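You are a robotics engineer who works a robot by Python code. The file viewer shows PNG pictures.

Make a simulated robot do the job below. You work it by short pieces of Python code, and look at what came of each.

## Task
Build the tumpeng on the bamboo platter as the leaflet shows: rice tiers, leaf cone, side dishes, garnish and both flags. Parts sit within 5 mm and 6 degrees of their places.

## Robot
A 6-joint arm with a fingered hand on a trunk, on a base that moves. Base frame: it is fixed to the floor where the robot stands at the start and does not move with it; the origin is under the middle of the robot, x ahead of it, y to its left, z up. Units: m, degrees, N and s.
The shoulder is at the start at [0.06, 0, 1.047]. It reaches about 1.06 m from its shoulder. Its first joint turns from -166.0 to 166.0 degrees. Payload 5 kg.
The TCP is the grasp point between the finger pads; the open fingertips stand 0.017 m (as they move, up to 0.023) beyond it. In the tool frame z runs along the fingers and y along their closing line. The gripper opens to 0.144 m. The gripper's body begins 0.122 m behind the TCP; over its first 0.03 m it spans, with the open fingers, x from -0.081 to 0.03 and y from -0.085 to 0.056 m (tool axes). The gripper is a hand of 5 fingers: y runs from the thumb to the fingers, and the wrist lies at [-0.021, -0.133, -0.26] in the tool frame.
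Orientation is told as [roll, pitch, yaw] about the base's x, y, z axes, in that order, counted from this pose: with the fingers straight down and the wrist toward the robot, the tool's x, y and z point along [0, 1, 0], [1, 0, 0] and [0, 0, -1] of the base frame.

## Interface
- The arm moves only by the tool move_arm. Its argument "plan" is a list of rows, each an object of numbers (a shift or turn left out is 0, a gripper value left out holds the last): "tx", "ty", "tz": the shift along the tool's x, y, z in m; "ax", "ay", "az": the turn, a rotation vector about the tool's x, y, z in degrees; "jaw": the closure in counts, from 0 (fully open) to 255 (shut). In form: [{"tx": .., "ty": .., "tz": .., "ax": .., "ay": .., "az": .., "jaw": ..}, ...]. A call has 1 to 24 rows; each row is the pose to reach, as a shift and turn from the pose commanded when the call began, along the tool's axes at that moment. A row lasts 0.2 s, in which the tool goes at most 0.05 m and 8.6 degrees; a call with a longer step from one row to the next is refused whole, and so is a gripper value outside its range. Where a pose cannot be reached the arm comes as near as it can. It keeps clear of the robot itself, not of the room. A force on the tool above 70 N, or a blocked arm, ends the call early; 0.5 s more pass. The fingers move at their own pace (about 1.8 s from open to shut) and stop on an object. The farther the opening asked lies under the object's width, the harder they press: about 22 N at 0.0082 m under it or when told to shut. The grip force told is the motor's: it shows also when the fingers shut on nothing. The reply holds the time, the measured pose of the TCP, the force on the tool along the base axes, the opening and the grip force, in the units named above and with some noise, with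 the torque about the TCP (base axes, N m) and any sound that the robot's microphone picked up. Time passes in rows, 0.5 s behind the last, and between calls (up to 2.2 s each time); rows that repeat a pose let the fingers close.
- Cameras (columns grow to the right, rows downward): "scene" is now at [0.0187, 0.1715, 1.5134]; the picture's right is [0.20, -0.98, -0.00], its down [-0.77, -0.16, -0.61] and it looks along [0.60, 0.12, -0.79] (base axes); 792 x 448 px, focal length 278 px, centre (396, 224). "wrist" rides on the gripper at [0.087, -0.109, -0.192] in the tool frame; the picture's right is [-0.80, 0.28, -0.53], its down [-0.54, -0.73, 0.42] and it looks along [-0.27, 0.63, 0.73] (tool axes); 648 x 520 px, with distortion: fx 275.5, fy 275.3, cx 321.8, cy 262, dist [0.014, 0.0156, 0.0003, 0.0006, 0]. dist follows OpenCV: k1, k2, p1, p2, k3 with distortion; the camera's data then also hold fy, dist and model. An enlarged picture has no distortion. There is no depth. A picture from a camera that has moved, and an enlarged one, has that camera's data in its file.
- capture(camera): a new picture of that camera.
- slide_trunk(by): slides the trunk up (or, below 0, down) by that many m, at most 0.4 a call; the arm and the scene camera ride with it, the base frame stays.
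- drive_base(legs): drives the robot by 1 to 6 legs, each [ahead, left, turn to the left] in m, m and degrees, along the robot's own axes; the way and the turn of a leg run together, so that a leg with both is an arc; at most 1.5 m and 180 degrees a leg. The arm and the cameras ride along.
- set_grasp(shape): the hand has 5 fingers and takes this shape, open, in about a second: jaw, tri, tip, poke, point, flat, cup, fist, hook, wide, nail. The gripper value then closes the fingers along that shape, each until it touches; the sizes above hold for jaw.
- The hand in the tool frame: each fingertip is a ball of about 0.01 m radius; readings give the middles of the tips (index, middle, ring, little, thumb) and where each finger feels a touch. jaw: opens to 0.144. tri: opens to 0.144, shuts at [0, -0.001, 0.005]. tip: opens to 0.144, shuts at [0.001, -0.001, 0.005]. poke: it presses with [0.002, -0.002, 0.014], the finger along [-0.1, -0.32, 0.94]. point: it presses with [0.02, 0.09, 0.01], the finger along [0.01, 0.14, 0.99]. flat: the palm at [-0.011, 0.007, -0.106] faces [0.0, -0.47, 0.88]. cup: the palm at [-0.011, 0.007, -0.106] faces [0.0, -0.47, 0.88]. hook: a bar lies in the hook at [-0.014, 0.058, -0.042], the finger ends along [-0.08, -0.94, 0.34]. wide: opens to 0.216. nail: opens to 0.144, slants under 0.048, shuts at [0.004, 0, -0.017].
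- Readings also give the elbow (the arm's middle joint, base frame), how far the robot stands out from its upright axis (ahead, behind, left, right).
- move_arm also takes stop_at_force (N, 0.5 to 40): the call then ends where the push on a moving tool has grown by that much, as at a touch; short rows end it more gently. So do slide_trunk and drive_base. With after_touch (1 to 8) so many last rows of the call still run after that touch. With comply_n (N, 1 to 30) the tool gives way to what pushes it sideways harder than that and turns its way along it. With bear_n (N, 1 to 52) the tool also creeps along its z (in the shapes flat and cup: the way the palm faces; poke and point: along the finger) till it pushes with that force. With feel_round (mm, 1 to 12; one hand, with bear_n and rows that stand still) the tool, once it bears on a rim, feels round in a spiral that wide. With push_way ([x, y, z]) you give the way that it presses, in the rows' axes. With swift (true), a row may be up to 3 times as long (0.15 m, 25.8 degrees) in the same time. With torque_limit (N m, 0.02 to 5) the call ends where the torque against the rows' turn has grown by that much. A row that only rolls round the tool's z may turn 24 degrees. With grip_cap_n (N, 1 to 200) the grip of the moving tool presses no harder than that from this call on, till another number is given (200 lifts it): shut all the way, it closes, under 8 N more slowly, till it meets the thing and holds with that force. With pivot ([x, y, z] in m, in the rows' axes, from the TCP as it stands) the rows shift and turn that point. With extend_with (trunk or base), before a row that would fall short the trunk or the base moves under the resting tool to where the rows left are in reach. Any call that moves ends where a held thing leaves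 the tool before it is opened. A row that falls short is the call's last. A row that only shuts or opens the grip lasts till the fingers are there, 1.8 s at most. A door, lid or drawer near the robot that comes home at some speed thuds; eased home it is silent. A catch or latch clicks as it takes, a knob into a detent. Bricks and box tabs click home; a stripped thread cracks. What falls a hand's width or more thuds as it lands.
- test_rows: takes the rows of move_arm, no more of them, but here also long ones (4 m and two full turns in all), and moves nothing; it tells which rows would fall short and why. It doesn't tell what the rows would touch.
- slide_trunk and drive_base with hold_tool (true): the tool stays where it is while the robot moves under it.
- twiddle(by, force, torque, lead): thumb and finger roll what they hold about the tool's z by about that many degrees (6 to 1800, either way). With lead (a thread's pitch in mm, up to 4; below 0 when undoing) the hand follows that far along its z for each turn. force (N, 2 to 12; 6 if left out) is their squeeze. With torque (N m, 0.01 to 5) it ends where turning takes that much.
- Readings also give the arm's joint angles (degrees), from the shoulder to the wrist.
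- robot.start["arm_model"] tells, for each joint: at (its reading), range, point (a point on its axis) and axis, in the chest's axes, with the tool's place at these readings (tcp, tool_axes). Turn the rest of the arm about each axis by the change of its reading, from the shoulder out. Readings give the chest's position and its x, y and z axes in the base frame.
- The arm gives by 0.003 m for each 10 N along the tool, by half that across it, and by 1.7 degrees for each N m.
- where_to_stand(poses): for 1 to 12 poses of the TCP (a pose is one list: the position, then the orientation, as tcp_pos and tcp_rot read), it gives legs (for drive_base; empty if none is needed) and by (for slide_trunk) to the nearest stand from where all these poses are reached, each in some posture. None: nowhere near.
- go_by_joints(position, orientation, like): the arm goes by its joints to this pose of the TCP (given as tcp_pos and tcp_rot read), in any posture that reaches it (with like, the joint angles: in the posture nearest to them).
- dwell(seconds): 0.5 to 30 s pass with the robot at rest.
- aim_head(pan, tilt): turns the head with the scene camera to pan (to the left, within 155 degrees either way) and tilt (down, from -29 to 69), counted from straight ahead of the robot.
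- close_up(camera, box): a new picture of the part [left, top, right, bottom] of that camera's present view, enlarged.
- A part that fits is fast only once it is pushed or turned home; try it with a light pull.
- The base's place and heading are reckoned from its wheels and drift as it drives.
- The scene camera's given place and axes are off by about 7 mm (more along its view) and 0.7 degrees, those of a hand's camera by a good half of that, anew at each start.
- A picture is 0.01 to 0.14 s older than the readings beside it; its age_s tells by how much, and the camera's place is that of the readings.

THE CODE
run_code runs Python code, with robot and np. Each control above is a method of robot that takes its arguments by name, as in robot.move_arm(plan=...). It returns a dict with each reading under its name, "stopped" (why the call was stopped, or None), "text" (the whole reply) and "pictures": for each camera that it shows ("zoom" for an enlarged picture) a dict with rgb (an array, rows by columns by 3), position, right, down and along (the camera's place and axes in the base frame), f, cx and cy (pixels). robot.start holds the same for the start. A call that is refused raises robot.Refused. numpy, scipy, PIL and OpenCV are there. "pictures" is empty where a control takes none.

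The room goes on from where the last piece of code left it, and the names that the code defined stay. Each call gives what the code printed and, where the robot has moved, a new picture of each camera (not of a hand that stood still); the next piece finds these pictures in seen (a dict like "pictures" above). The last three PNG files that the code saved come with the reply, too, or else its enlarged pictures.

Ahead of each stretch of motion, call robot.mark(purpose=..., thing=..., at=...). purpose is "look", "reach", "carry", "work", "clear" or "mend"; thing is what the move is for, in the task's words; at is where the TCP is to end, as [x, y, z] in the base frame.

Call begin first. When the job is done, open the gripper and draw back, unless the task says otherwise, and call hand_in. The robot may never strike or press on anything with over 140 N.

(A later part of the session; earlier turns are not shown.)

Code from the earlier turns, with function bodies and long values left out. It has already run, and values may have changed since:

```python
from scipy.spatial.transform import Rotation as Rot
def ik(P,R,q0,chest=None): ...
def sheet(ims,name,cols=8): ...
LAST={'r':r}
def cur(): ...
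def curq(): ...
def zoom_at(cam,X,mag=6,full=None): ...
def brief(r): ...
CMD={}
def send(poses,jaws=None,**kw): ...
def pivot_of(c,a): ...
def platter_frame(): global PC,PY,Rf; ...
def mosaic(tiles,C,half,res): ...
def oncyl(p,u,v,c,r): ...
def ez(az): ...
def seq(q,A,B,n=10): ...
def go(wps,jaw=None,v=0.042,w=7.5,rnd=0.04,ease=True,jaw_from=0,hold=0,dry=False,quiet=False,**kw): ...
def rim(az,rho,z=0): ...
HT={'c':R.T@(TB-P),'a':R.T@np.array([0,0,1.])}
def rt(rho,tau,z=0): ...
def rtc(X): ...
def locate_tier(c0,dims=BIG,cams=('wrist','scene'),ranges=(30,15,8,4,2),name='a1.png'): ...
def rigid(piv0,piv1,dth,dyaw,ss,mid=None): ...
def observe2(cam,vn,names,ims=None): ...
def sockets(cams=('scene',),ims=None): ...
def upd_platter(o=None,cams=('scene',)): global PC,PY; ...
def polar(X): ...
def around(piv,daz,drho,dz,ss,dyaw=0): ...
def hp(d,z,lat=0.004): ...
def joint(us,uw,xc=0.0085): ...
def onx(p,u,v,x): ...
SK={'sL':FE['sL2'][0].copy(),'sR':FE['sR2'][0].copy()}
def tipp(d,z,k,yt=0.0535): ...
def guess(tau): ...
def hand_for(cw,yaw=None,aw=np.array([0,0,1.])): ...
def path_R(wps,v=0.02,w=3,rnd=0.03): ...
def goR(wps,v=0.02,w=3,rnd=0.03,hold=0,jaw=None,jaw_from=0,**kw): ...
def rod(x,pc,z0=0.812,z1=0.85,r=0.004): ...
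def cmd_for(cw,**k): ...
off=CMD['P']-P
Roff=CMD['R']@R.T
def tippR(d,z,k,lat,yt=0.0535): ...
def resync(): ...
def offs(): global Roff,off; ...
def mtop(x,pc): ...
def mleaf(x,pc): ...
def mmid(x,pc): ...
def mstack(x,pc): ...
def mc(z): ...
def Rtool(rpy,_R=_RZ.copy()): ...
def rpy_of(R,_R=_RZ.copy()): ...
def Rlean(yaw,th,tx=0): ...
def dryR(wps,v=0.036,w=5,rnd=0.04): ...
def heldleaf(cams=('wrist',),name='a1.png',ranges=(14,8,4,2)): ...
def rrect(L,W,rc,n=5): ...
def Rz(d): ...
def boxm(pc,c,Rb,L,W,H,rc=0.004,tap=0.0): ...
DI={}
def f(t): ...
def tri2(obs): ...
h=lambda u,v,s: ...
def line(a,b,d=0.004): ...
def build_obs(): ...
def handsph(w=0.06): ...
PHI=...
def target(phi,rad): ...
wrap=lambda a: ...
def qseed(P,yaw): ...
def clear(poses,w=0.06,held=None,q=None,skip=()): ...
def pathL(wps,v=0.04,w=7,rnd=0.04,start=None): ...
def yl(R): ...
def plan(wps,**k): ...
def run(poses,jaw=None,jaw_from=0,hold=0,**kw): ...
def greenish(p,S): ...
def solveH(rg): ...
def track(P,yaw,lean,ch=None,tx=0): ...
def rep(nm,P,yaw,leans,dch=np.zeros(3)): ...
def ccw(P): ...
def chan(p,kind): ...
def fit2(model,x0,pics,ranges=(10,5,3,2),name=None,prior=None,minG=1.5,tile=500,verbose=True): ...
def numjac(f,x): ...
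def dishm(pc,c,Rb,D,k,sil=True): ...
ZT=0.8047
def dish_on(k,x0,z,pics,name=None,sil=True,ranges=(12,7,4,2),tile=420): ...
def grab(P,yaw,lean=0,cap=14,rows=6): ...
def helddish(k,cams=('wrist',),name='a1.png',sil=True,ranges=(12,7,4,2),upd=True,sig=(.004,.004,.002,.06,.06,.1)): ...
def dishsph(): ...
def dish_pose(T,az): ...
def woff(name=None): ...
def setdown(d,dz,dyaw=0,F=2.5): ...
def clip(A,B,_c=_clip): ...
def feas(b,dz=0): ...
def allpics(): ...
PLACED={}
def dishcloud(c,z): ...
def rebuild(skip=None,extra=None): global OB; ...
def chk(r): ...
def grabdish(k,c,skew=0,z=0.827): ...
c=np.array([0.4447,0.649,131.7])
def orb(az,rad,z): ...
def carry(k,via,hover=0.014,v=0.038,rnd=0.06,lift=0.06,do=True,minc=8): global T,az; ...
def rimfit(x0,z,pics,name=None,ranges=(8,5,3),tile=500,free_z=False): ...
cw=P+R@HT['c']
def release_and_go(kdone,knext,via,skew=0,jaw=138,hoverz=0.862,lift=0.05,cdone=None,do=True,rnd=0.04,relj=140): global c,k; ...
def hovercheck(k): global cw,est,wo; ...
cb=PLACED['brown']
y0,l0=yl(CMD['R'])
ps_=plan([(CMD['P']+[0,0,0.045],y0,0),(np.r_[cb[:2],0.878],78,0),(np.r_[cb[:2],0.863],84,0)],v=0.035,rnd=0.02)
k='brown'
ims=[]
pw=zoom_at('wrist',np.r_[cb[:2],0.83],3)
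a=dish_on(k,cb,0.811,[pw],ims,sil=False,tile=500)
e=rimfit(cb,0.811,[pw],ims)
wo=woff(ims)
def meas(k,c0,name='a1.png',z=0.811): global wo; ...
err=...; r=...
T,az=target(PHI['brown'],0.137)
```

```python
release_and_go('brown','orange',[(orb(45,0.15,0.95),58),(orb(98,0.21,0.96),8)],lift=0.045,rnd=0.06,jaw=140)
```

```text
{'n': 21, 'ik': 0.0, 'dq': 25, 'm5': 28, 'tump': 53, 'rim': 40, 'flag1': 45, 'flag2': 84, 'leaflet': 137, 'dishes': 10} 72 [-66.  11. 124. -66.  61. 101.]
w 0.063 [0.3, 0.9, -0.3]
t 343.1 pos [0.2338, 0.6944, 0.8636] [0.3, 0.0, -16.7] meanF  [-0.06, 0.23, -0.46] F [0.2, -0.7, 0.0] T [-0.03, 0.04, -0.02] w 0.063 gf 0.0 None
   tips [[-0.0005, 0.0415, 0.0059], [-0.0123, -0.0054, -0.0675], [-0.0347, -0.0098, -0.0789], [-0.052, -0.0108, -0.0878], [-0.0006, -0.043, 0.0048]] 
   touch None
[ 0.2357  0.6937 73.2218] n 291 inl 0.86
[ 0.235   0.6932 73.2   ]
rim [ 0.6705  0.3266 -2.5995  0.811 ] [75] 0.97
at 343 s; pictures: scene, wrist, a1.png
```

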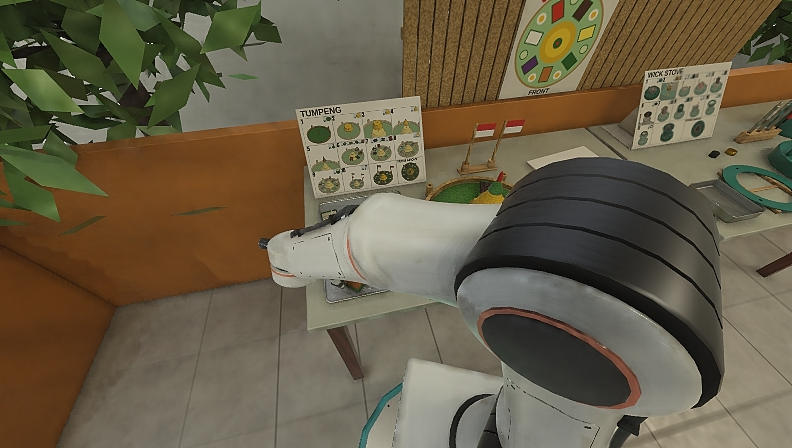

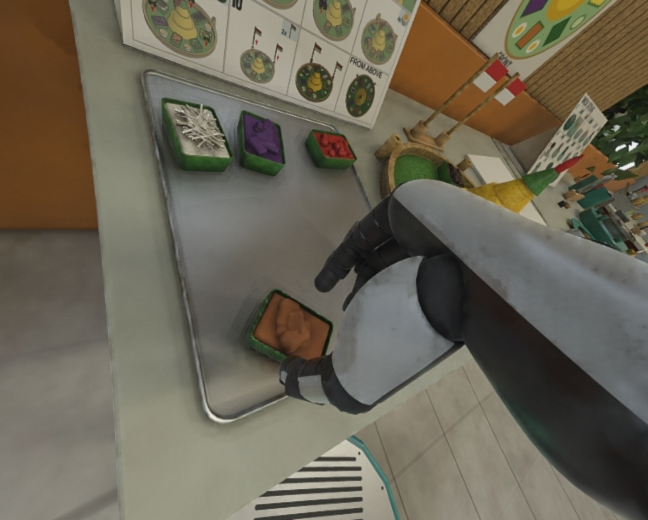

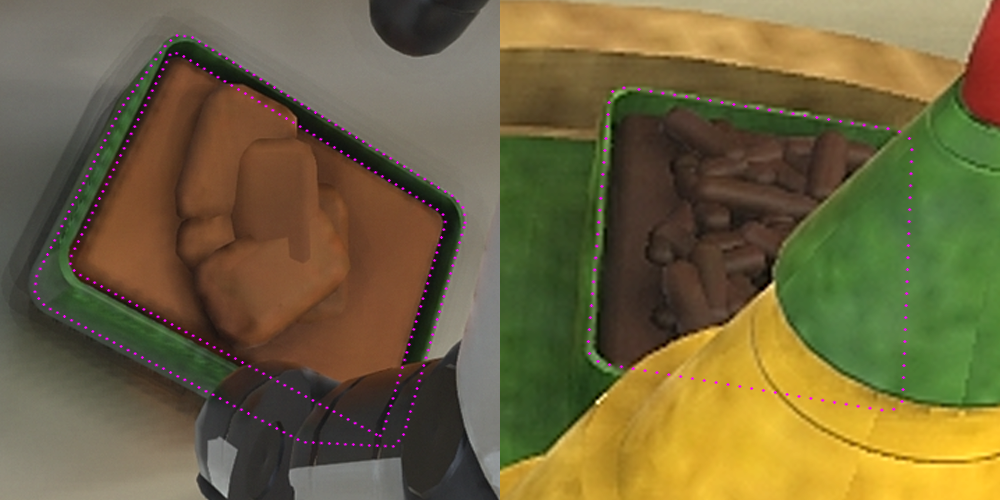

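```python
T,az=target(PHI['orange'],0.137)
for y_ in (113.7,110):
    for z_ in (0.833,0.88): q,e=track(np.r_[T[:2],z_],y_,0); print(y_,z_,q.round(),round(e,1),clear([(np.r_[T[:2],z_],Rlean(y_,0))],q=q)[0])
c5=grabdish(k,c,skew=-2.5)
for via in ([(np.array([0.36,0.54,0.92]),45),(orb(172,0.165,0.89),100)],[(np.array([0.40,0.58,0.95]),40),(orb(165,0.17,0.91),95)],[(np.array([0.32,0.50,0.90]),50),(orb(180,0.17,0.88),100)]):
    o_=carry('orange',via,rnd=0.05,lift=0.05,do=False)
```

```text
113.7 0.833 [  16.   34.   95.   -0.   94. -171.] 0.0 {'n': 1, 'ik': 0.0, 'dq': 0, 'm5': 94, 'tump': 19, 'rim': 41, 'flag1': 321, 'flag2': 325, 'leaflet': 333, 'dishes': 40}
113.7 0.88 [  16.   30.   94.   -3.  100. -171.] 0.0 {'n': 1, 'ik': 0.0, 'dq': 0, 'm5': 100, 'tump': 39, 'rim': 61, 'flag1': 321, 'flag2': 337, 'leaflet': 348, 'dishes': 58}
110 0.833 [  17.   33.   96.    2.   92. -168.] 0.0 {'n': 1, 'ik': 0.0, 'dq': 0, 'm5': 92, 'tump': 18, 'rim': 39, 'flag1': 323, 'flag2': 333, 'leaflet': 332, 'dishes': 42}
110 0.88 [  17.   29.   95.   -1.   98. -168.] 0.0 {'n': 1, 'ik': 0.0, 'dq': 0, 'm5': 98, 'tump': 37, 'rim': 59, 'flag1': 323, 'flag2': 340, 'leaflet': 347, 'dishes': 59}
t 346.0 pos [0.2367, 0.6926, 0.8256] [-0.1, 0.0, -19.2] meanF  [-0.13, 0.26, 0.13] F [0.1, -0.1, 0.2] T [0.03, 0.02, 0.01] w 0.0479 gf 7.5 None
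   tips [[-0.0003, 0.0318, 0.0056], [-0.0122, -0.0064, -0.0786], [-0.0349, -0.0089, -0.0889], [-0.0516, -0.0073, -0.0972], [-0.0003, -0.0365, 0.0039]] 
   touch  [[-0.0001, 0.0249, 0.0054], -, -, -, [0.0004, -0.0273, 0.0026]]
[ 0.237   0.6936 74.2182] n 181 inl 0.63
in tool [ 0.0011 -0.0001  0.0209] moved [ 1.3 -0.1  1. ]
{'n': 22, 'ik': 0.0, 'dq': 43, 'm5': 16, 'tump': 20, 'rim': 21, 'flag1': 322, 'flag2': 334, 'leaflet': 295, 'dishes': 44} [  17.   32.   96.    1.   94. -168.] [0.4071 0.2755 0.8319] 110.2
not run
{'n': 22, 'ik': 0.0, 'dq': 33, 'm5': 21, 'tump': 20, 'rim': 22, 'flag1': 322, 'flag2': 334, 'leaflet': 268, 'dishes': 44} [  17.   32.   96.    1.   94. -168.] [0.4071 0.2755 0.8319] 110.2
not run
{'n': 22, 'ik': 0.0, 'dq': 51, 'm5': 13, 'tump': 20, 'rim': 16, 'flag1': 322, 'flag2': 334, 'leaflet': 318, 'dishes': 44} [  17.   32.   96.    1.   94. -168.] [0.4071 0.2755 0.8319] 110.2
not run
at 346 s; pictures: scene, wrist, a1.png
```

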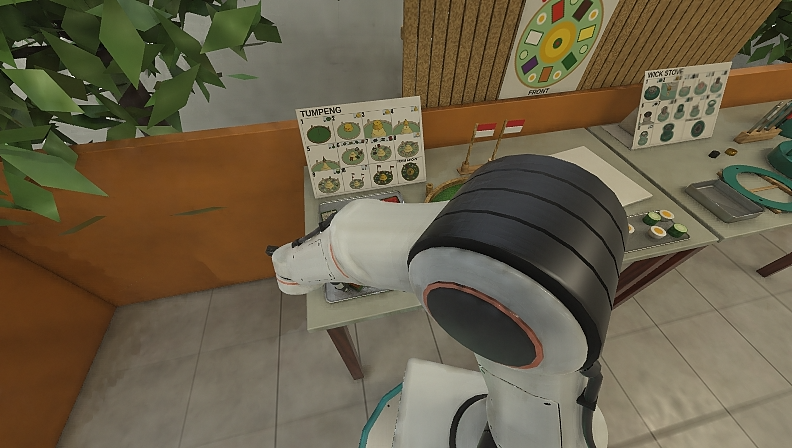

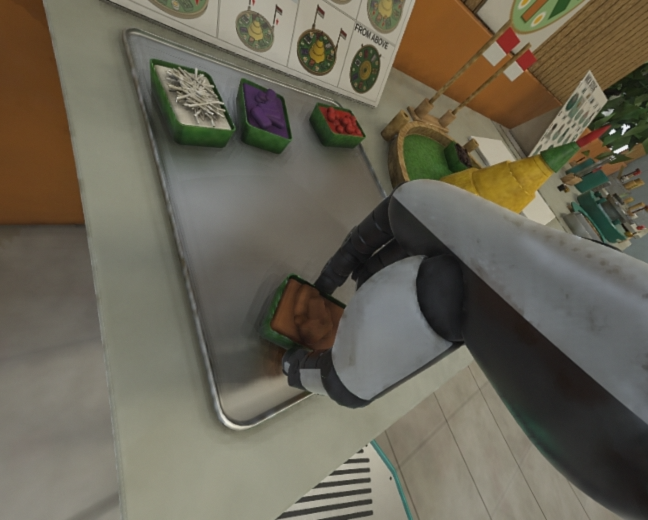

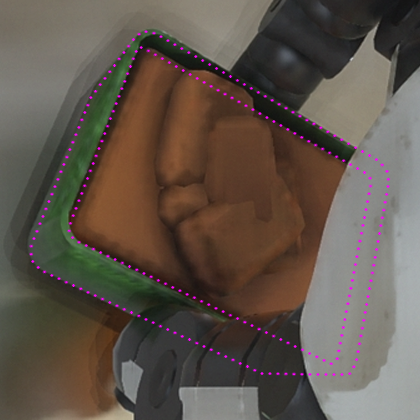

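```python
def retime(poses,lim=19):
    ch=np.array(LAST['r']['chest position']); q=curq(); A=[(CMD['P'],CMD['R'])]+list(poses); fine=[A[0]]; cost=[0]
    for (P0_,Ra),(P1_,Rb) in zip(A,A[1:]):
        rv=Rot.from_matrix(Rb@Ra.T).as_rotvec()
        for s_ in (1/3,2/3,1):
            X=(P0_+(P1_-P0_)*s_,Rot.from_rotvec(rv*s_).as_matrix()@Ra); q2,_=ik(*X,q,ch); cost.append(cost[-1]+max(1/3,(np.abs(q2-q).max()/lim) if len(fine)>1 else 0)); q=q2; fine.append(X)
    n=int(np.ceil(cost[-1]-1e-6)); out=[]
    for t_ in np.linspace(0,cost[-1],n+1)[1:]:
        i=min(np.searchsorted(cost,t_-1e-9),len(cost)-1); s_=(t_-cost[i-1])/(cost[i]-cost[i-1]); (P0_,Ra),(P1_,Rb)=fine[i-1],fine[i]
        out.append((P0_+(P1_-P0_)*s_,Rot.from_rotvec(Rot.from_matrix(Rb@Ra.T).as_rotvec()*s_).as_matrix()@Ra))
    return out
_plan=plan
def plan(wps,_p=_plan,**k): return retime(_p(wps,**k))
o_=carry('orange',[(np.array([0.385,0.56,0.94]),42),(orb(168,0.168,0.90),97)],rnd=0.05,lift=0.05,v=0.042)
if o_ is None: hovercheck(k)
```

```text
{'n': 25, 'ik': 0.0, 'dq': 18, 'm5': 19, 'tump': 20, 'rim': 22, 'flag1': 322, 'flag2': 334, 'leaflet': 281, 'dishes': 44} [  17.   32.   96.    1.   94. -168.] [0.4071 0.2755 0.8319] 110.2
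t 353.0 pos [0.4056, 0.2751, 0.8457] [0.1, -0.1, 110.0] meanF  [0.1, -0.19, -0.68] F [-0.5, 0.8, -0.7] T [0.0, -0.01, -0.02] w 0.0468 gf 6.6 None
   tips [[-0.0013, 0.0326, 0.0058], [-0.0119, -0.0026, -0.0845], [-0.037, -0.0077, -0.0931], [-0.0521, -0.0078, -0.1], [-0.0007, -0.0363, 0.0039]] 
   touch  [[0.0001, 0.0256, 0.0047], -, -, -, [0.0002, -0.0268, 0.0018]]
by hand [0.4045 0.2747 0.8248] -156.6 target [0.4061 0.2751 0.811 ] -156.3
[   0.4068    0.2745 -158.3304] n 145 inl 0.97
[   0.4054    0.2745 -157.8447] n 85 inl 0.86
wrist offsets mm [('stack', array([0.7, 1. ]))]
err mm: hand [-1.6 -0.4] wrist [-0.  -1.5] -2.0 scene (array([-0.7, -0.5]), np.float64(-1.5))
at 353 s; pictures: scene, wrist, a2.png
```

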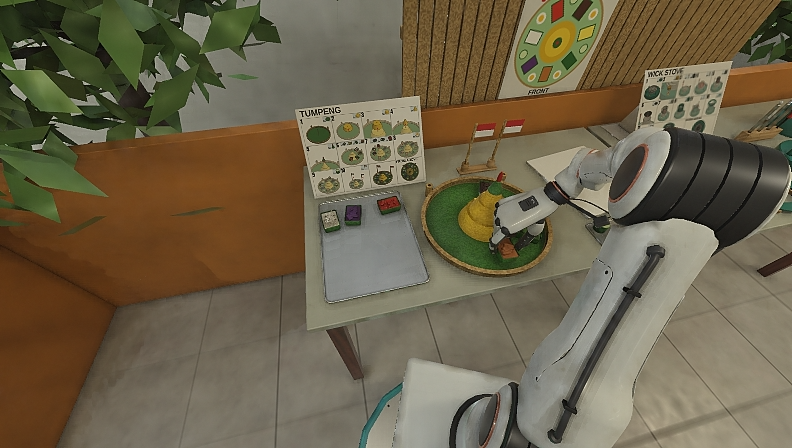

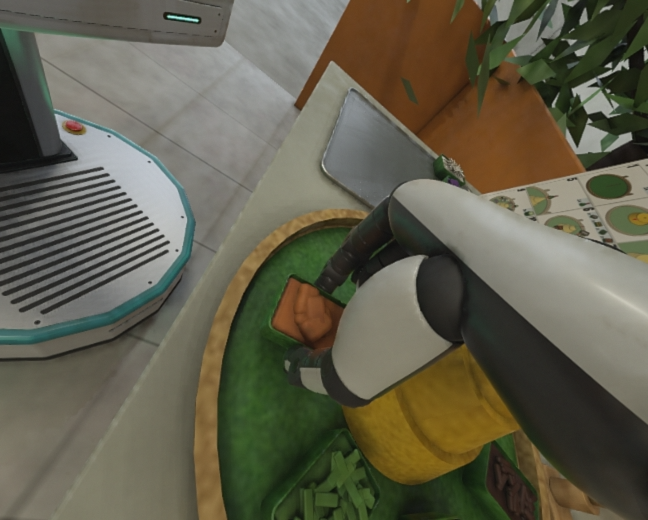

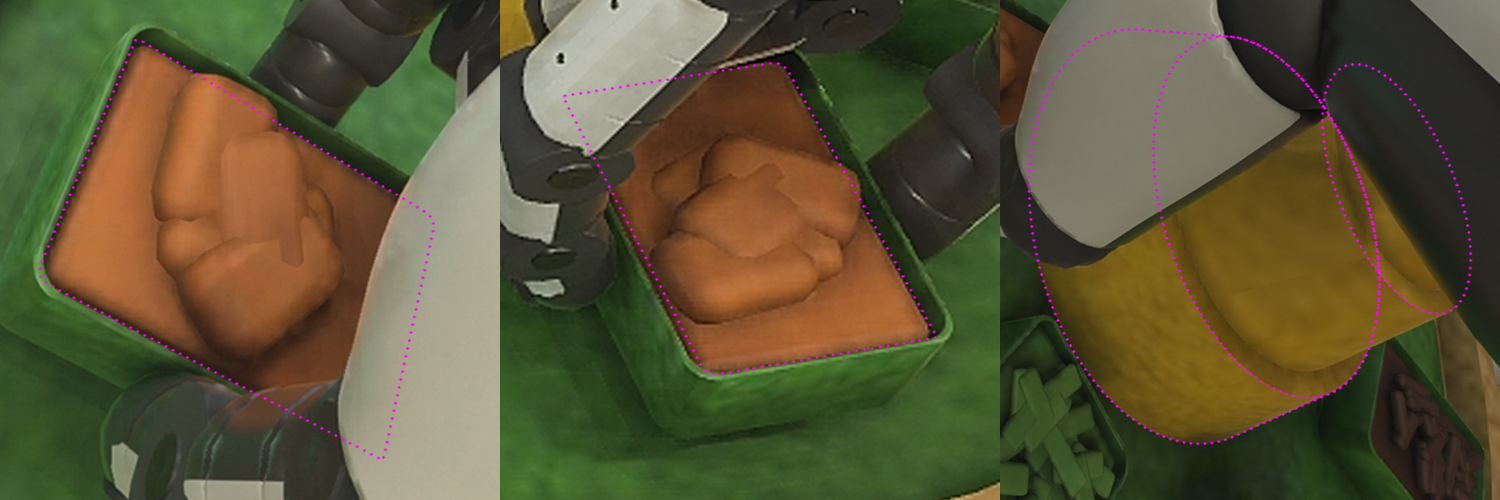

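```python
r=chk(setdown(np.array([0.0004,0.001,0]),cw[2]-0.811,dyaw=1.6))
hovercheck(k)
ims=[]
for k_ in ('brown','yellow','green'):
    Tk,azk=target(PHI[k_],0.137); p_=zoom_at('scene',Tk+[0,0,0.02],6)
    e=rimfit(PLACED[k_],0.811,[p_],ims); print(k_,((e[:2]-Tk[:2])*1000).round(1),round(wrap(e[2]-azk),1))
print(sockets(),SK)
```

```text
t 354.7 pos [0.4063, 0.2761, 0.8319] [0.0, -0.2, 111.9] meanF None F [-0.6, 0.0, 1.6] T [0.06, 0.03, 0.01] w 0.047 gf 7.2 stopped in row 6: the force on the tool changed by as much as was asked; the commanded pose now lies on the row's line, as far along as the tool got
   tips [[-0.0013, 0.0326, 0.0058], [-0.0119, -0.0026, -0.0845], [-0.037, -0.0077, -0.0931], [-0.0521, -0.0078, -0.1], [-0.0007, -0.0363, 0.0039]] 
   touch  [[-0.0001, 0.0256, 0.0049], -, -, -, [0.0005, -0.027, 0.0028]]
by hand [0.4053 0.2757 0.811 ] -154.7 target [0.4061 0.2751 0.811 ] -156.3
[   0.407     0.2751 -156.3777] n 142 inl 0.87
[   0.4066    0.2754 -156.6277] n 101 inl 0.72
wrist offsets mm [('stack', array([1.3, 0.2]))]
err mm: hand [-0.8  0.6] wrist [-0.4 -0.2] -0.0 scene (array([0.5, 0.3]), np.float64(-0.3))
rim [ 0.6706  0.3266 -2.5337  0.811 ] [72] 0.97
brown [2.  1.5] -0.5
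rim [  0.6124   0.2195 -53.       0.811 ] [0] 1.0
yellow [-0.7 -0.4] 0.5
rim [   0.497     0.1958 -103.9752    0.811 ] [56] 0.92
green [ 0.7 -1.9] 0.9
{('sL', 'scene'): array([0.6301, 0.5279, 0.8501]), ('sR', 'scene'): array([0.7443, 0.2677, 0.8501])} {'sL': array([0.6297, 0.5279, 0.8501]), 'sR': array([0.7433, 0.268 , 0.8501])}
at 355 s; pictures: scene, wrist, a2.png
```

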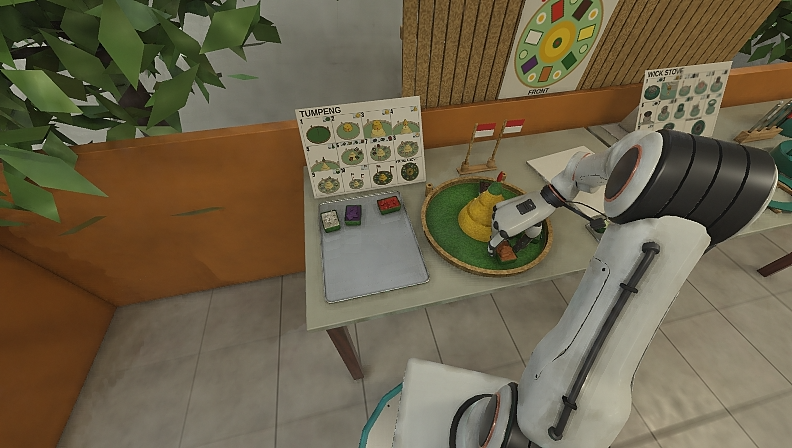

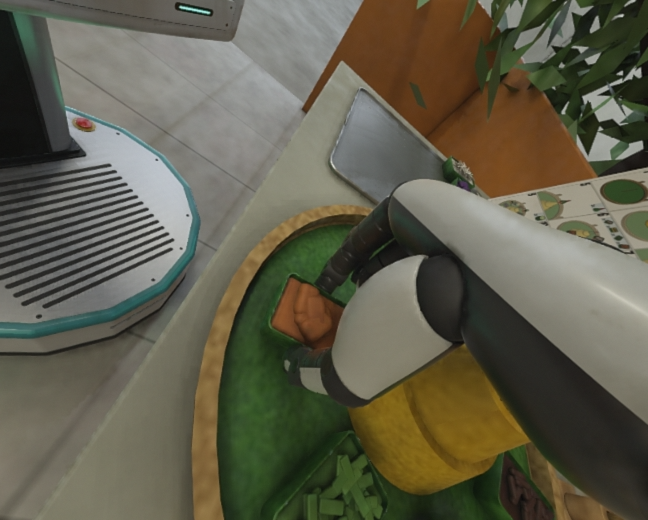

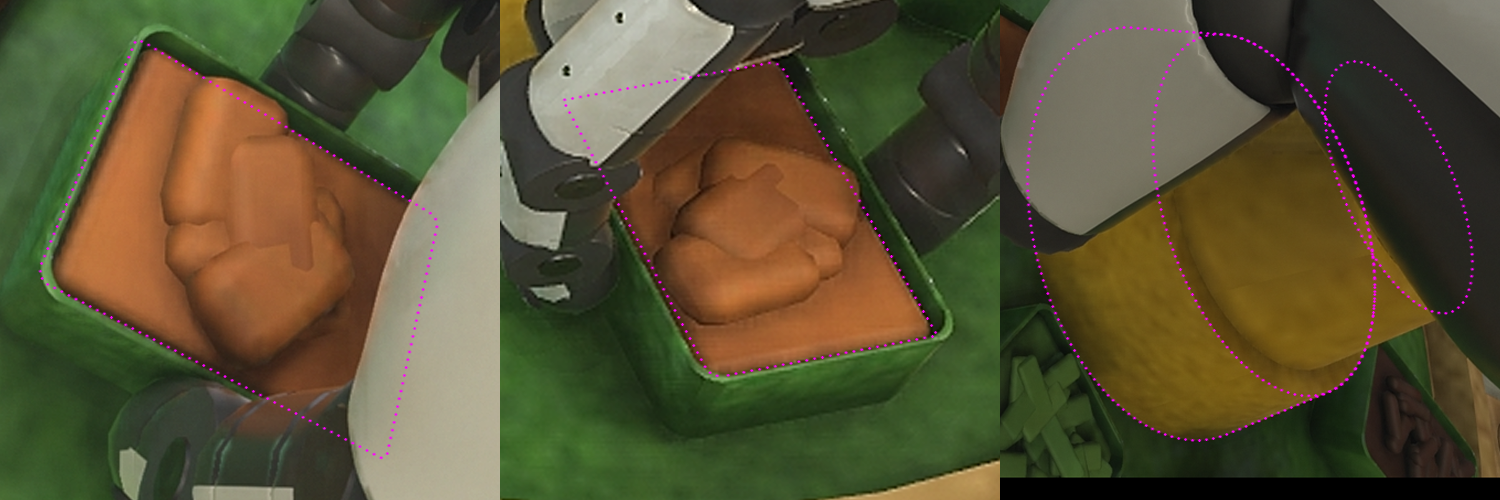

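```python
release_and_go('orange','red',[(orb(165,0.175,0.90),95),(np.array([0.46,0.56,0.92]),55)],lift=0.045,rnd=0.05,jaw=140,cdone=[0.4063,0.2752,-156.5])
```

```text
{'n': 16, 'ik': 0.0, 'dq': 17, 'm5': 19, 'tump': 25, 'rim': 44, 'flag1': 271, 'flag2': 332, 'leaflet': 78, 'dishes': 8} 49 [-26.  29.  98.   5.  19. -18.]
w 0.0644 [0.5, -0.4, 0.1]
t 360.6 pos [0.5357, 0.6551, 0.8601] [0.2, 0.0, 30.7] meanF  [0.04, -0.03, -0.11] F [-0.1, -0.5, -0.8] T [0.02, 0.0, 0.03] w 0.0643 gf 0.2 None
   tips [[-0.0004, 0.0425, 0.0058], [-0.0126, -0.0053, -0.0676], [-0.0365, -0.0095, -0.0794], [-0.0512, -0.0115, -0.0881], [-0.0004, -0.0446, 0.0042]] 
   touch None
[  0.534    0.6556 121.2355] n 297 inl 0.9
[  0.5337   0.6552 121.    ]
rim [   0.4063    0.2752 -156.5       0.811 ] [0] 1.0
at 361 s; pictures: scene, wrist, a1.png
```

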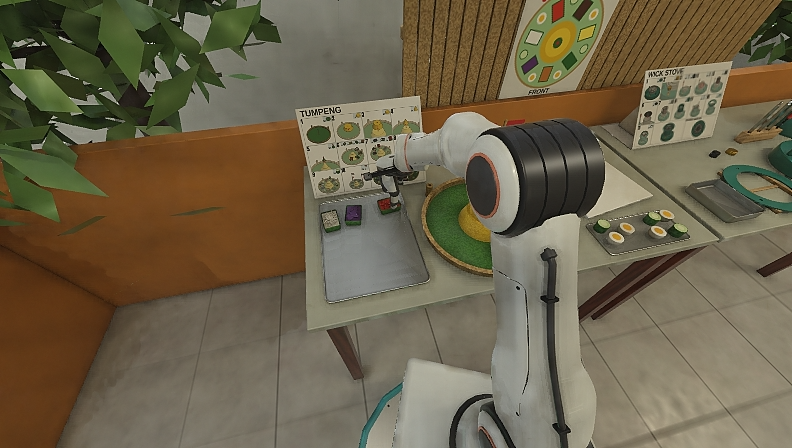

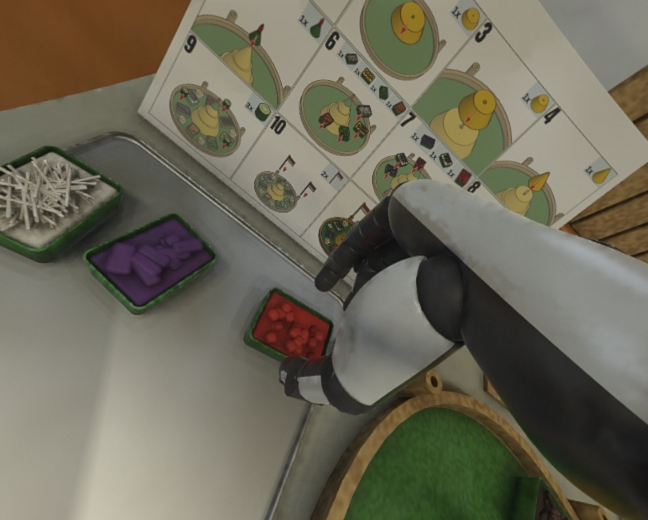

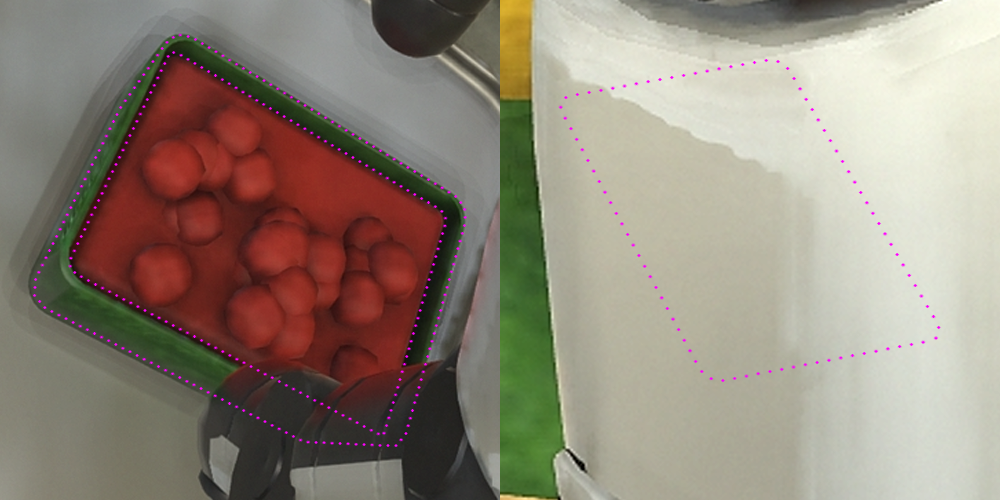

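```python
c5=grabdish(k,c)
if abs(HT['c'][0])<0.005 and LAST['r']['grasp_force']>5:
    o_=carry('red',[(orb(66,0.165,0.895),-25)],rnd=0.04,lift=0.07)
    if o_ is None: hovercheck(k)
```

```text
t 363.6 pos [0.5347, 0.6558, 0.8286] [-0.4, 0.1, 31.2] meanF  [-0.14, -0.29, 0.11] F [-0.1, -0.5, 0.6] T [0.01, 0.01, 0.02] w 0.0475 gf 6.8 None
   tips [[-0.0007, 0.0331, 0.0053], [-0.0119, -0.0044, -0.0783], [-0.0351, -0.009, -0.0885], [-0.0516, -0.0101, -0.0967], [-0.0006, -0.0358, 0.0051]] 
   touch  [[0.0004, 0.0257, 0.005], -, -, -, [-0.0002, -0.027, 0.0041]]
[  0.5347   0.6552 121.0103] n 211 inl 0.79
in tool [-0.0003 -0.0003  0.0239] moved [ 0.7 -0.3 -0.2]
{'n': 14, 'ik': 0.0, 'dq': 14, 'm5': 17, 'tump': 23, 'rim': 19, 'flag1': 107, 'flag2': 177, 'leaflet': 77, 'dishes': 44} [-18.  37.  88. -60.  52.  75.] [0.6214 0.4342 0.8349] -40.4
t 367.0 pos [0.6224, 0.434, 0.8485] [-0.2, 0.1, -40.6] meanF  [0.14, -0.25, -0.96] F [0.5, 0.2, -0.4] T [0.0, 0.02, -0.03] w 0.0489 gf 6.5 None
   tips [[-0.0007, 0.0331, 0.0053], [-0.012, -0.0025, -0.0829], [-0.0357, -0.006, -0.0927], [-0.0524, -0.0072, -0.1], [-0.0004, -0.0362, 0.0043]] 
   touch  [[0.0, 0.0248, 0.0047], -, -, -, [0.0004, -0.0275, 0.003]]
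by hand [0.6219 0.4339 0.8246] 49.2 target [0.6208 0.434  0.811 ] 49.4
[ 0.6231  0.4334 49.6751] n 131 inl 0.91
[ 0.6237  0.432  49.6457] n 61 inl 0.97
wrist offsets mm [('stack', array([-0.5,  0.9])), ('sL', array([0.5, 0.5]))]
err mm: hand [ 1.1 -0.1] wrist [ 2.3 -1.3] 0.3 scene (array([ 2.8, -2. ]), np.float64(0.3))
at 367 s; pictures: scene, wrist, a1.png, a2.png
```

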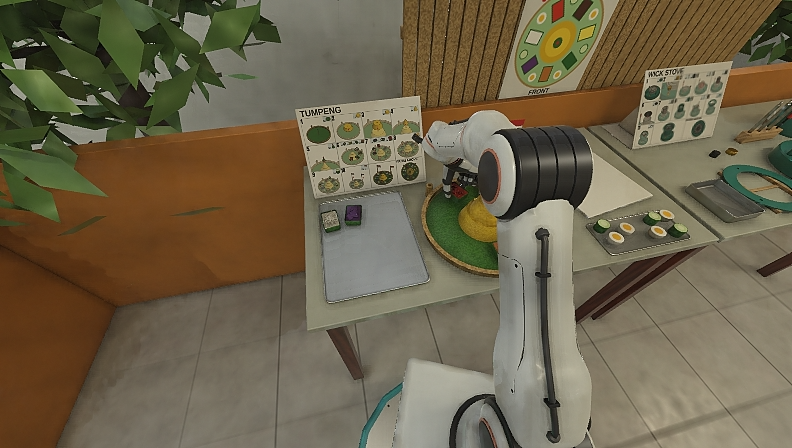

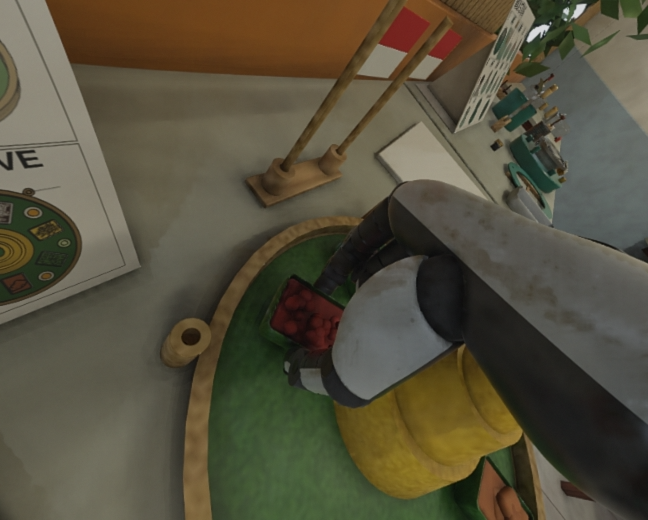

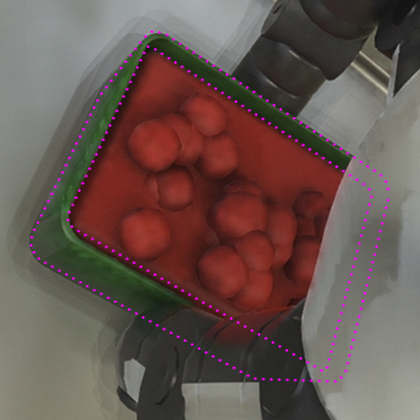

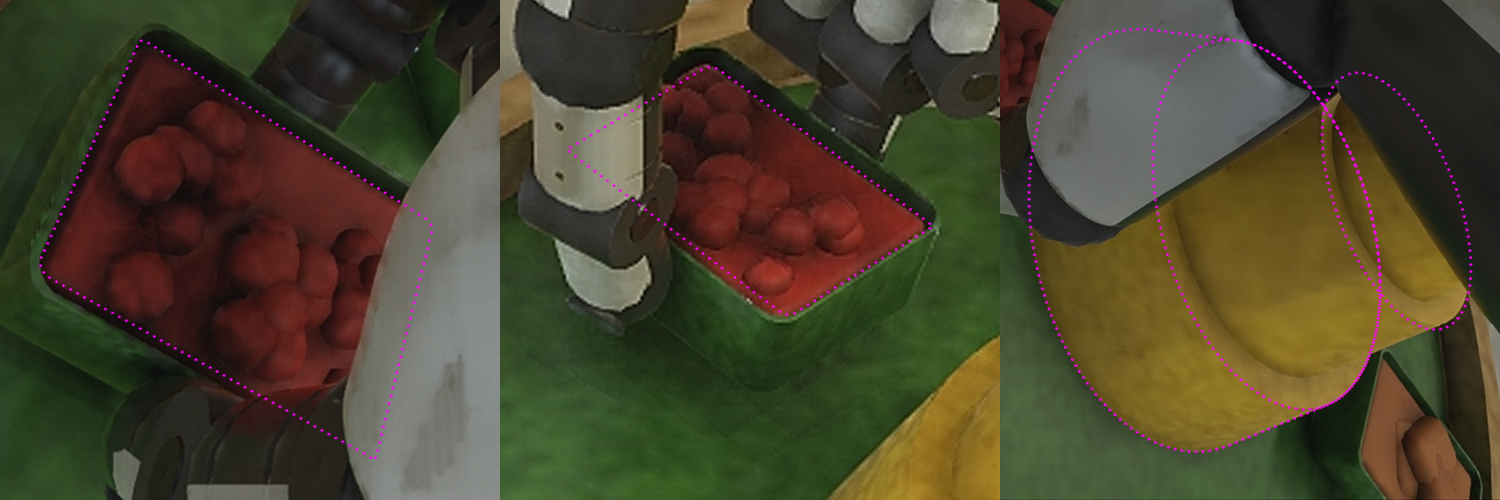

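```python
r=chk(setdown(np.array([-0.0015,0.0005,0]),cw[2]-0.811,dyaw=0))
P,R=cur(); cw=P+R@HT['c']; print(cw)
err=meas(k,np.r_[cw[:2],az])
b=dish_on(k,np.r_[cw[:2],az],0.811,[zoom_at('scene',cw+[0,0,0.02],6)],sil=False,ranges=(6,4,2)); print((b[:2]-T[:2])*1000)
```

```text
t 368.9 pos [0.6223, 0.4335, 0.8326] [-0.2, 0.2, -40.6] meanF None F [-0.7, 0.6, 0.7] T [0.03, 0.02, -0.04] w 0.0495 gf 7.1 stopped in row 6: the force on the tool changed by as much as was asked; the commanded pose now lies on the row's line, as far along as the tool got
   tips [[-0.0007, 0.0331, 0.0053], [-0.012, -0.0025, -0.0829], [-0.0357, -0.006, -0.0927], [-0.0524, -0.0072, -0.1], [-0.0004, -0.0362, 0.0043]] 
   touch  [[-0.0001, 0.0244, 0.0052], -, -, -, [0.0003, -0.027, 0.0024]]
[0.6218 0.4334 0.8087]
[ 0.6218  0.4349 49.9658] n 146 inl 0.8
rim [ 0.622   0.4356 50.5316  0.811 ] [180] 0.5
wrist offsets mm [('stack', array([0.6, 1. ])), ('sL', array([1.5, 0.3]))]
err mm [-0.1  0.2] [0.1 1. ] deg 0.6 1.2
[ 0.62    0.4327 49.8997] n 66 inl 0.89
[-0.8844 -1.3116]
at 369 s; pictures: scene, wrist, a1.png
```

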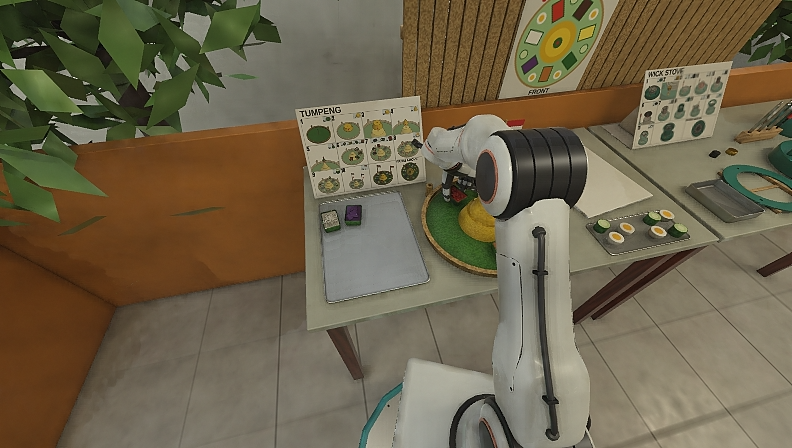

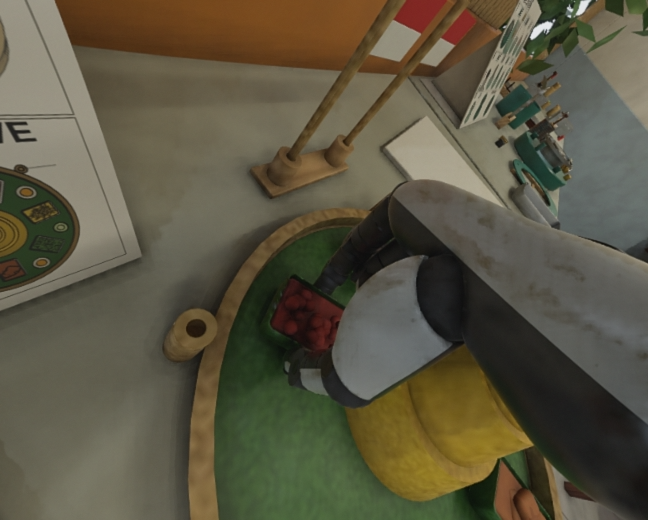

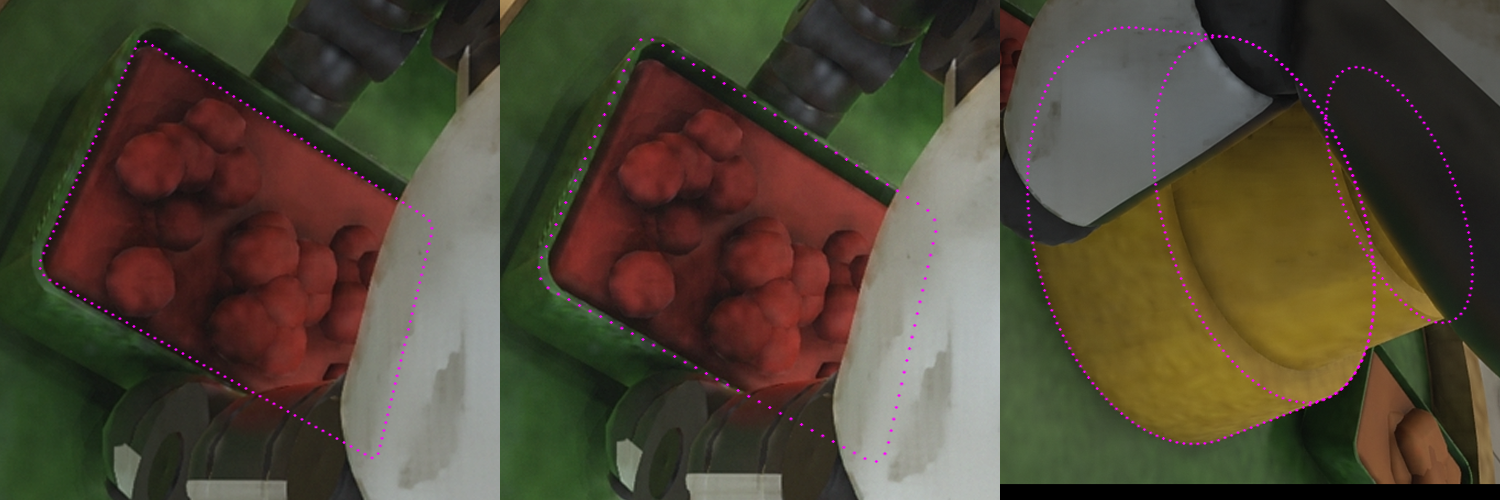

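```python
release_and_go('red','purple',[(np.array([0.55,0.56,0.90]),-52)],lift=0.045,rnd=0.04,jaw=150,cdone=[0.6206,0.4338,50.0])
ims=[]; cwh=dish_on('white',DI['white'],ZT,[zoom_at('wrist',np.r_[DI['white'][:2],0.82],3)],name=ims,tile=500); sheet(ims,'a2.png',1)
DI['white']=cwh; rebuild('purple'); yaw=wrap(c[2]-90); Rg=Rlean(yaw,0); q=curq()
for dx in (0,0.005,0.009):
    for dy in (0.002,0.003):
        print(dx,dy,[clear([(np.r_[c[:2],z_]+Rg@[dx,dy,0],Rg)],w=0.0635,q=q)[0]['dishes'] for z_ in (0.827,0.829,0.831)])
```

```text
{'n': 12, 'ik': 0.0, 'dq': 12, 'm5': 53, 'tump': 27, 'rim': 42, 'flag1': 106, 'flag2': 176, 'leaflet': 111, 'dishes': 9} 15 [-49.  64.  38. -74. 126.  83.]
w 0.0634 [-0.6, 0.0, -0.3]
t 373.3 pos [0.4641, 0.7627, 0.863] [0.2, 0.0, -77.1] meanF  [-0.18, 0.27, -0.22] F [0.2, -0.4, 0.1] T [-0.01, -0.01, -0.01] w 0.0595 gf 0.1 None
   tips [[0.0002, 0.0401, 0.0066], [-0.0123, -0.0059, -0.0674], [-0.0343, -0.0103, -0.0794], [-0.0519, -0.0116, -0.0884], [0.0004, -0.0408, 0.0042]] 
   touch None
[ 0.4668  0.7625 13.1288] n 355 inl 0.83
[ 0.4653  0.7617 12.9   ]
rim [ 0.6186  0.434  49.1285  0.811 ] [113] 0.72
[ 0.4266  0.829  30.659 ] n 303 inl 0.75
0 0.002 [0, 0, 1]
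0 0.003 [0, 1, 1]
0.005 0.002 [1, 1, 2]
0.005 0.003 [2, 2, 3]
0.009 0.002 [2, 3, 3]
0.009 0.003 [3, 4, 4]
at 373 s; pictures: scene, wrist, a1.png, a2.png
```

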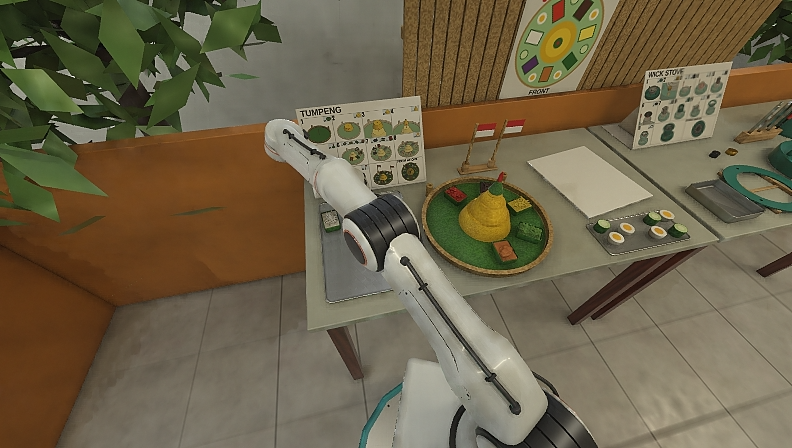

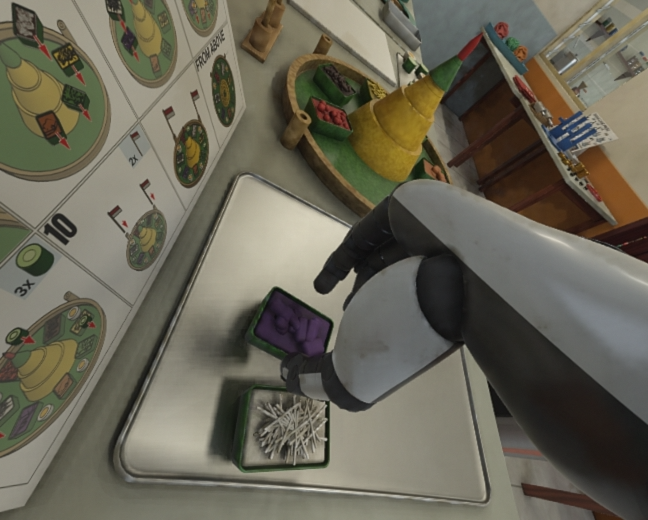

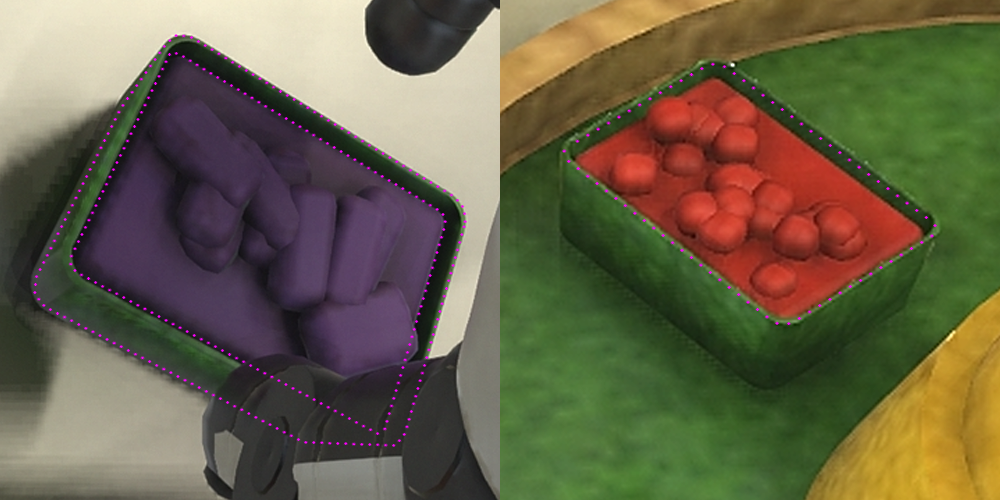

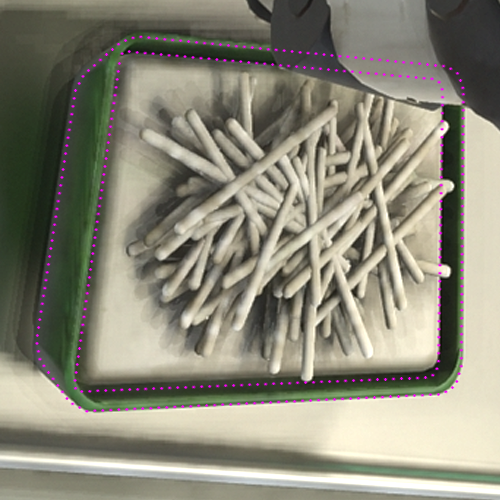

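```python
offs(); Pg=np.r_[c[:2],0.829]+Rg@[0.004,0.003,0]+off; Rc_=Roff@Rg
r=chk(send([(Pg+[0,0,z_],Rc_) for z_ in (0.028,0.021,0.016,0.011,0.006,0.002,0)],stop_at_force=3)); brief(r)
if not r['stopped']:
    r=chk(send([(CMD['P'],CMD['R'])]*2,[255]*2,grip_cap_n=7)); brief(r)
ims=[]; c5=dish_on(k,c,ZT,[zoom_at('wrist',np.r_[c[:2],0.82],3)],name=ims,ranges=(10,6,4,2))
P,R=cur(); HT['c']=R.T@(np.r_[c5[:2],ZT]-P); HT['R']=R.T@Rz(c5[2]); print('in tool',HT['c'],'moved',((c5-c)*[1000,1000,1]).round(1))
w2=dish_on('white',DI['white'],ZT,[zoom_at('wrist',np.r_[DI['white'][:2],0.82],2.5)],name=ims); sheet(ims,'a1.png',2)
```

```text
t 375.3 pos [0.4715, 0.7615, 0.8275] [0.1, 0.1, -77.1] meanF None F [0.7, -0.4, 0.0] T [-0.01, 0.0, -0.01] w 0.0595 gf 0.1 None
   tips [[0.0002, 0.0401, 0.0066], [-0.0123, -0.0059, -0.0674], [-0.0343, -0.0103, -0.0794], [-0.0519, -0.0116, -0.0884], [0.0004, -0.0408, 0.0042]] 
   touch None
t 376.8 pos [0.4717, 0.7615, 0.8277] [0.2, 0.1, -77.1] meanF  [0.11, -0.05, 0.09] F [0.7, -0.2, 0.4] T [-0.02, 0.01, 0.0] w 0.0488 gf 7.2 None
   tips [[0.0004, 0.0342, 0.0051], [-0.0115, -0.0052, -0.0789], [-0.035, -0.0095, -0.0878], [-0.0505, -0.0091, -0.0958], [0.0006, -0.0347, 0.004]] 
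   touch  [[0.0001, 0.025, 0.0046], -, -, -, [0.0, -0.0267, 0.0033]]
[ 0.467   0.761  11.9094] n 220 inl 0.78
in tool [-0.0047 -0.0005  0.023 ] moved [ 0.2 -1.5 -1.2]
[ 0.4271  0.83   30.893 ] n 285 inl 0.88
at 377 s; pictures: scene, wrist, a1.png
```

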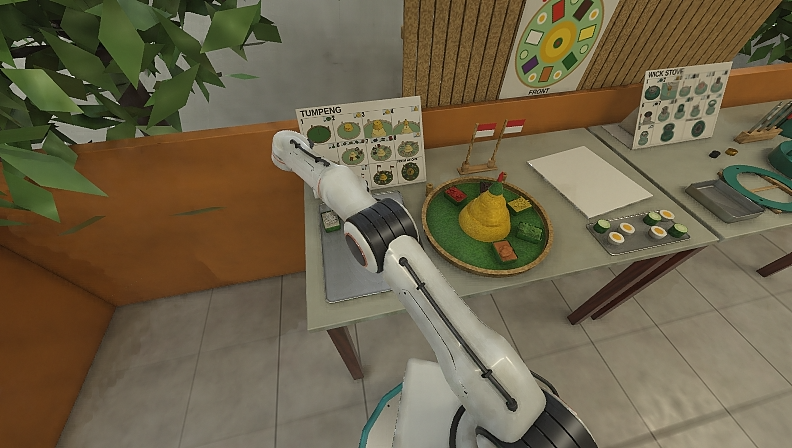

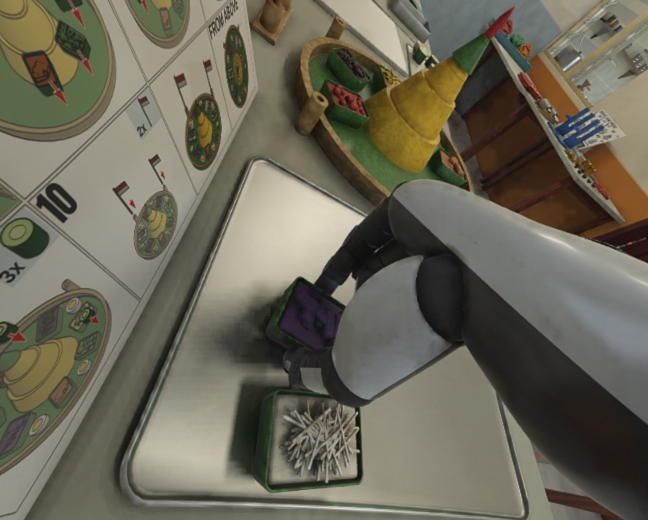

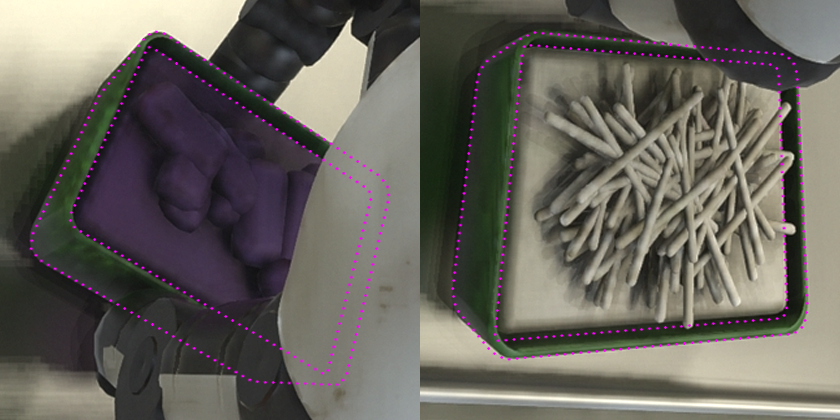

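```python
o_=carry('purple',[(np.array([0.46,0.68,0.92]),-40),(np.array([0.425,0.50,0.92]),38)],rnd=0.05,lift=0.05,v=0.042)
if o_ is None: hovercheck(k)
```

```text
{'n': 25, 'ik': 0.0, 'dq': 19, 'm5': 18, 'tump': 26, 'rim': 15, 'flag1': 286, 'flag2': 351, 'leaflet': 91, 'dishes': 16} [   7.   15.  122.   41.   52. -125.] [0.4065 0.3965 0.834 ] 63.2
t 382.8 pos [0.4051, 0.3969, 0.8479] [-0.3, -0.2, 63.2] meanF  [-0.2, -0.25, -0.47] F [0.3, 1.2, -1.3] T [0.03, 0.03, -0.03] w 0.0479 gf 7.4 None
   tips [[0.0002, 0.0344, 0.0057], [-0.0126, -0.003, -0.0841], [-0.0351, -0.0063, -0.0928], [-0.0523, -0.0085, -0.0993], [-0.0007, -0.0351, 0.0043]] 
   touch  [[0.0007, 0.0258, 0.005], -, -, -, [-0.0006, -0.026, 0.0035]]
by hand [0.4092 0.3943 0.8249] 152.2 target [0.4104 0.3939 0.811 ] -207.8
[  0.4114   0.3935 153.2015] n 144 inl 0.97
[  0.4112   0.3938 153.5235] n 128 inl 0.9
wrist offsets mm [('stack', array([ 0.3, -0.6]))]
err mm: hand [-1.2  0.4] wrist [0.7 0.2] 1.0 scene (array([ 0.8, -0. ]), np.float64(1.3))
at 383 s; pictures: scene, wrist, a2.png
```

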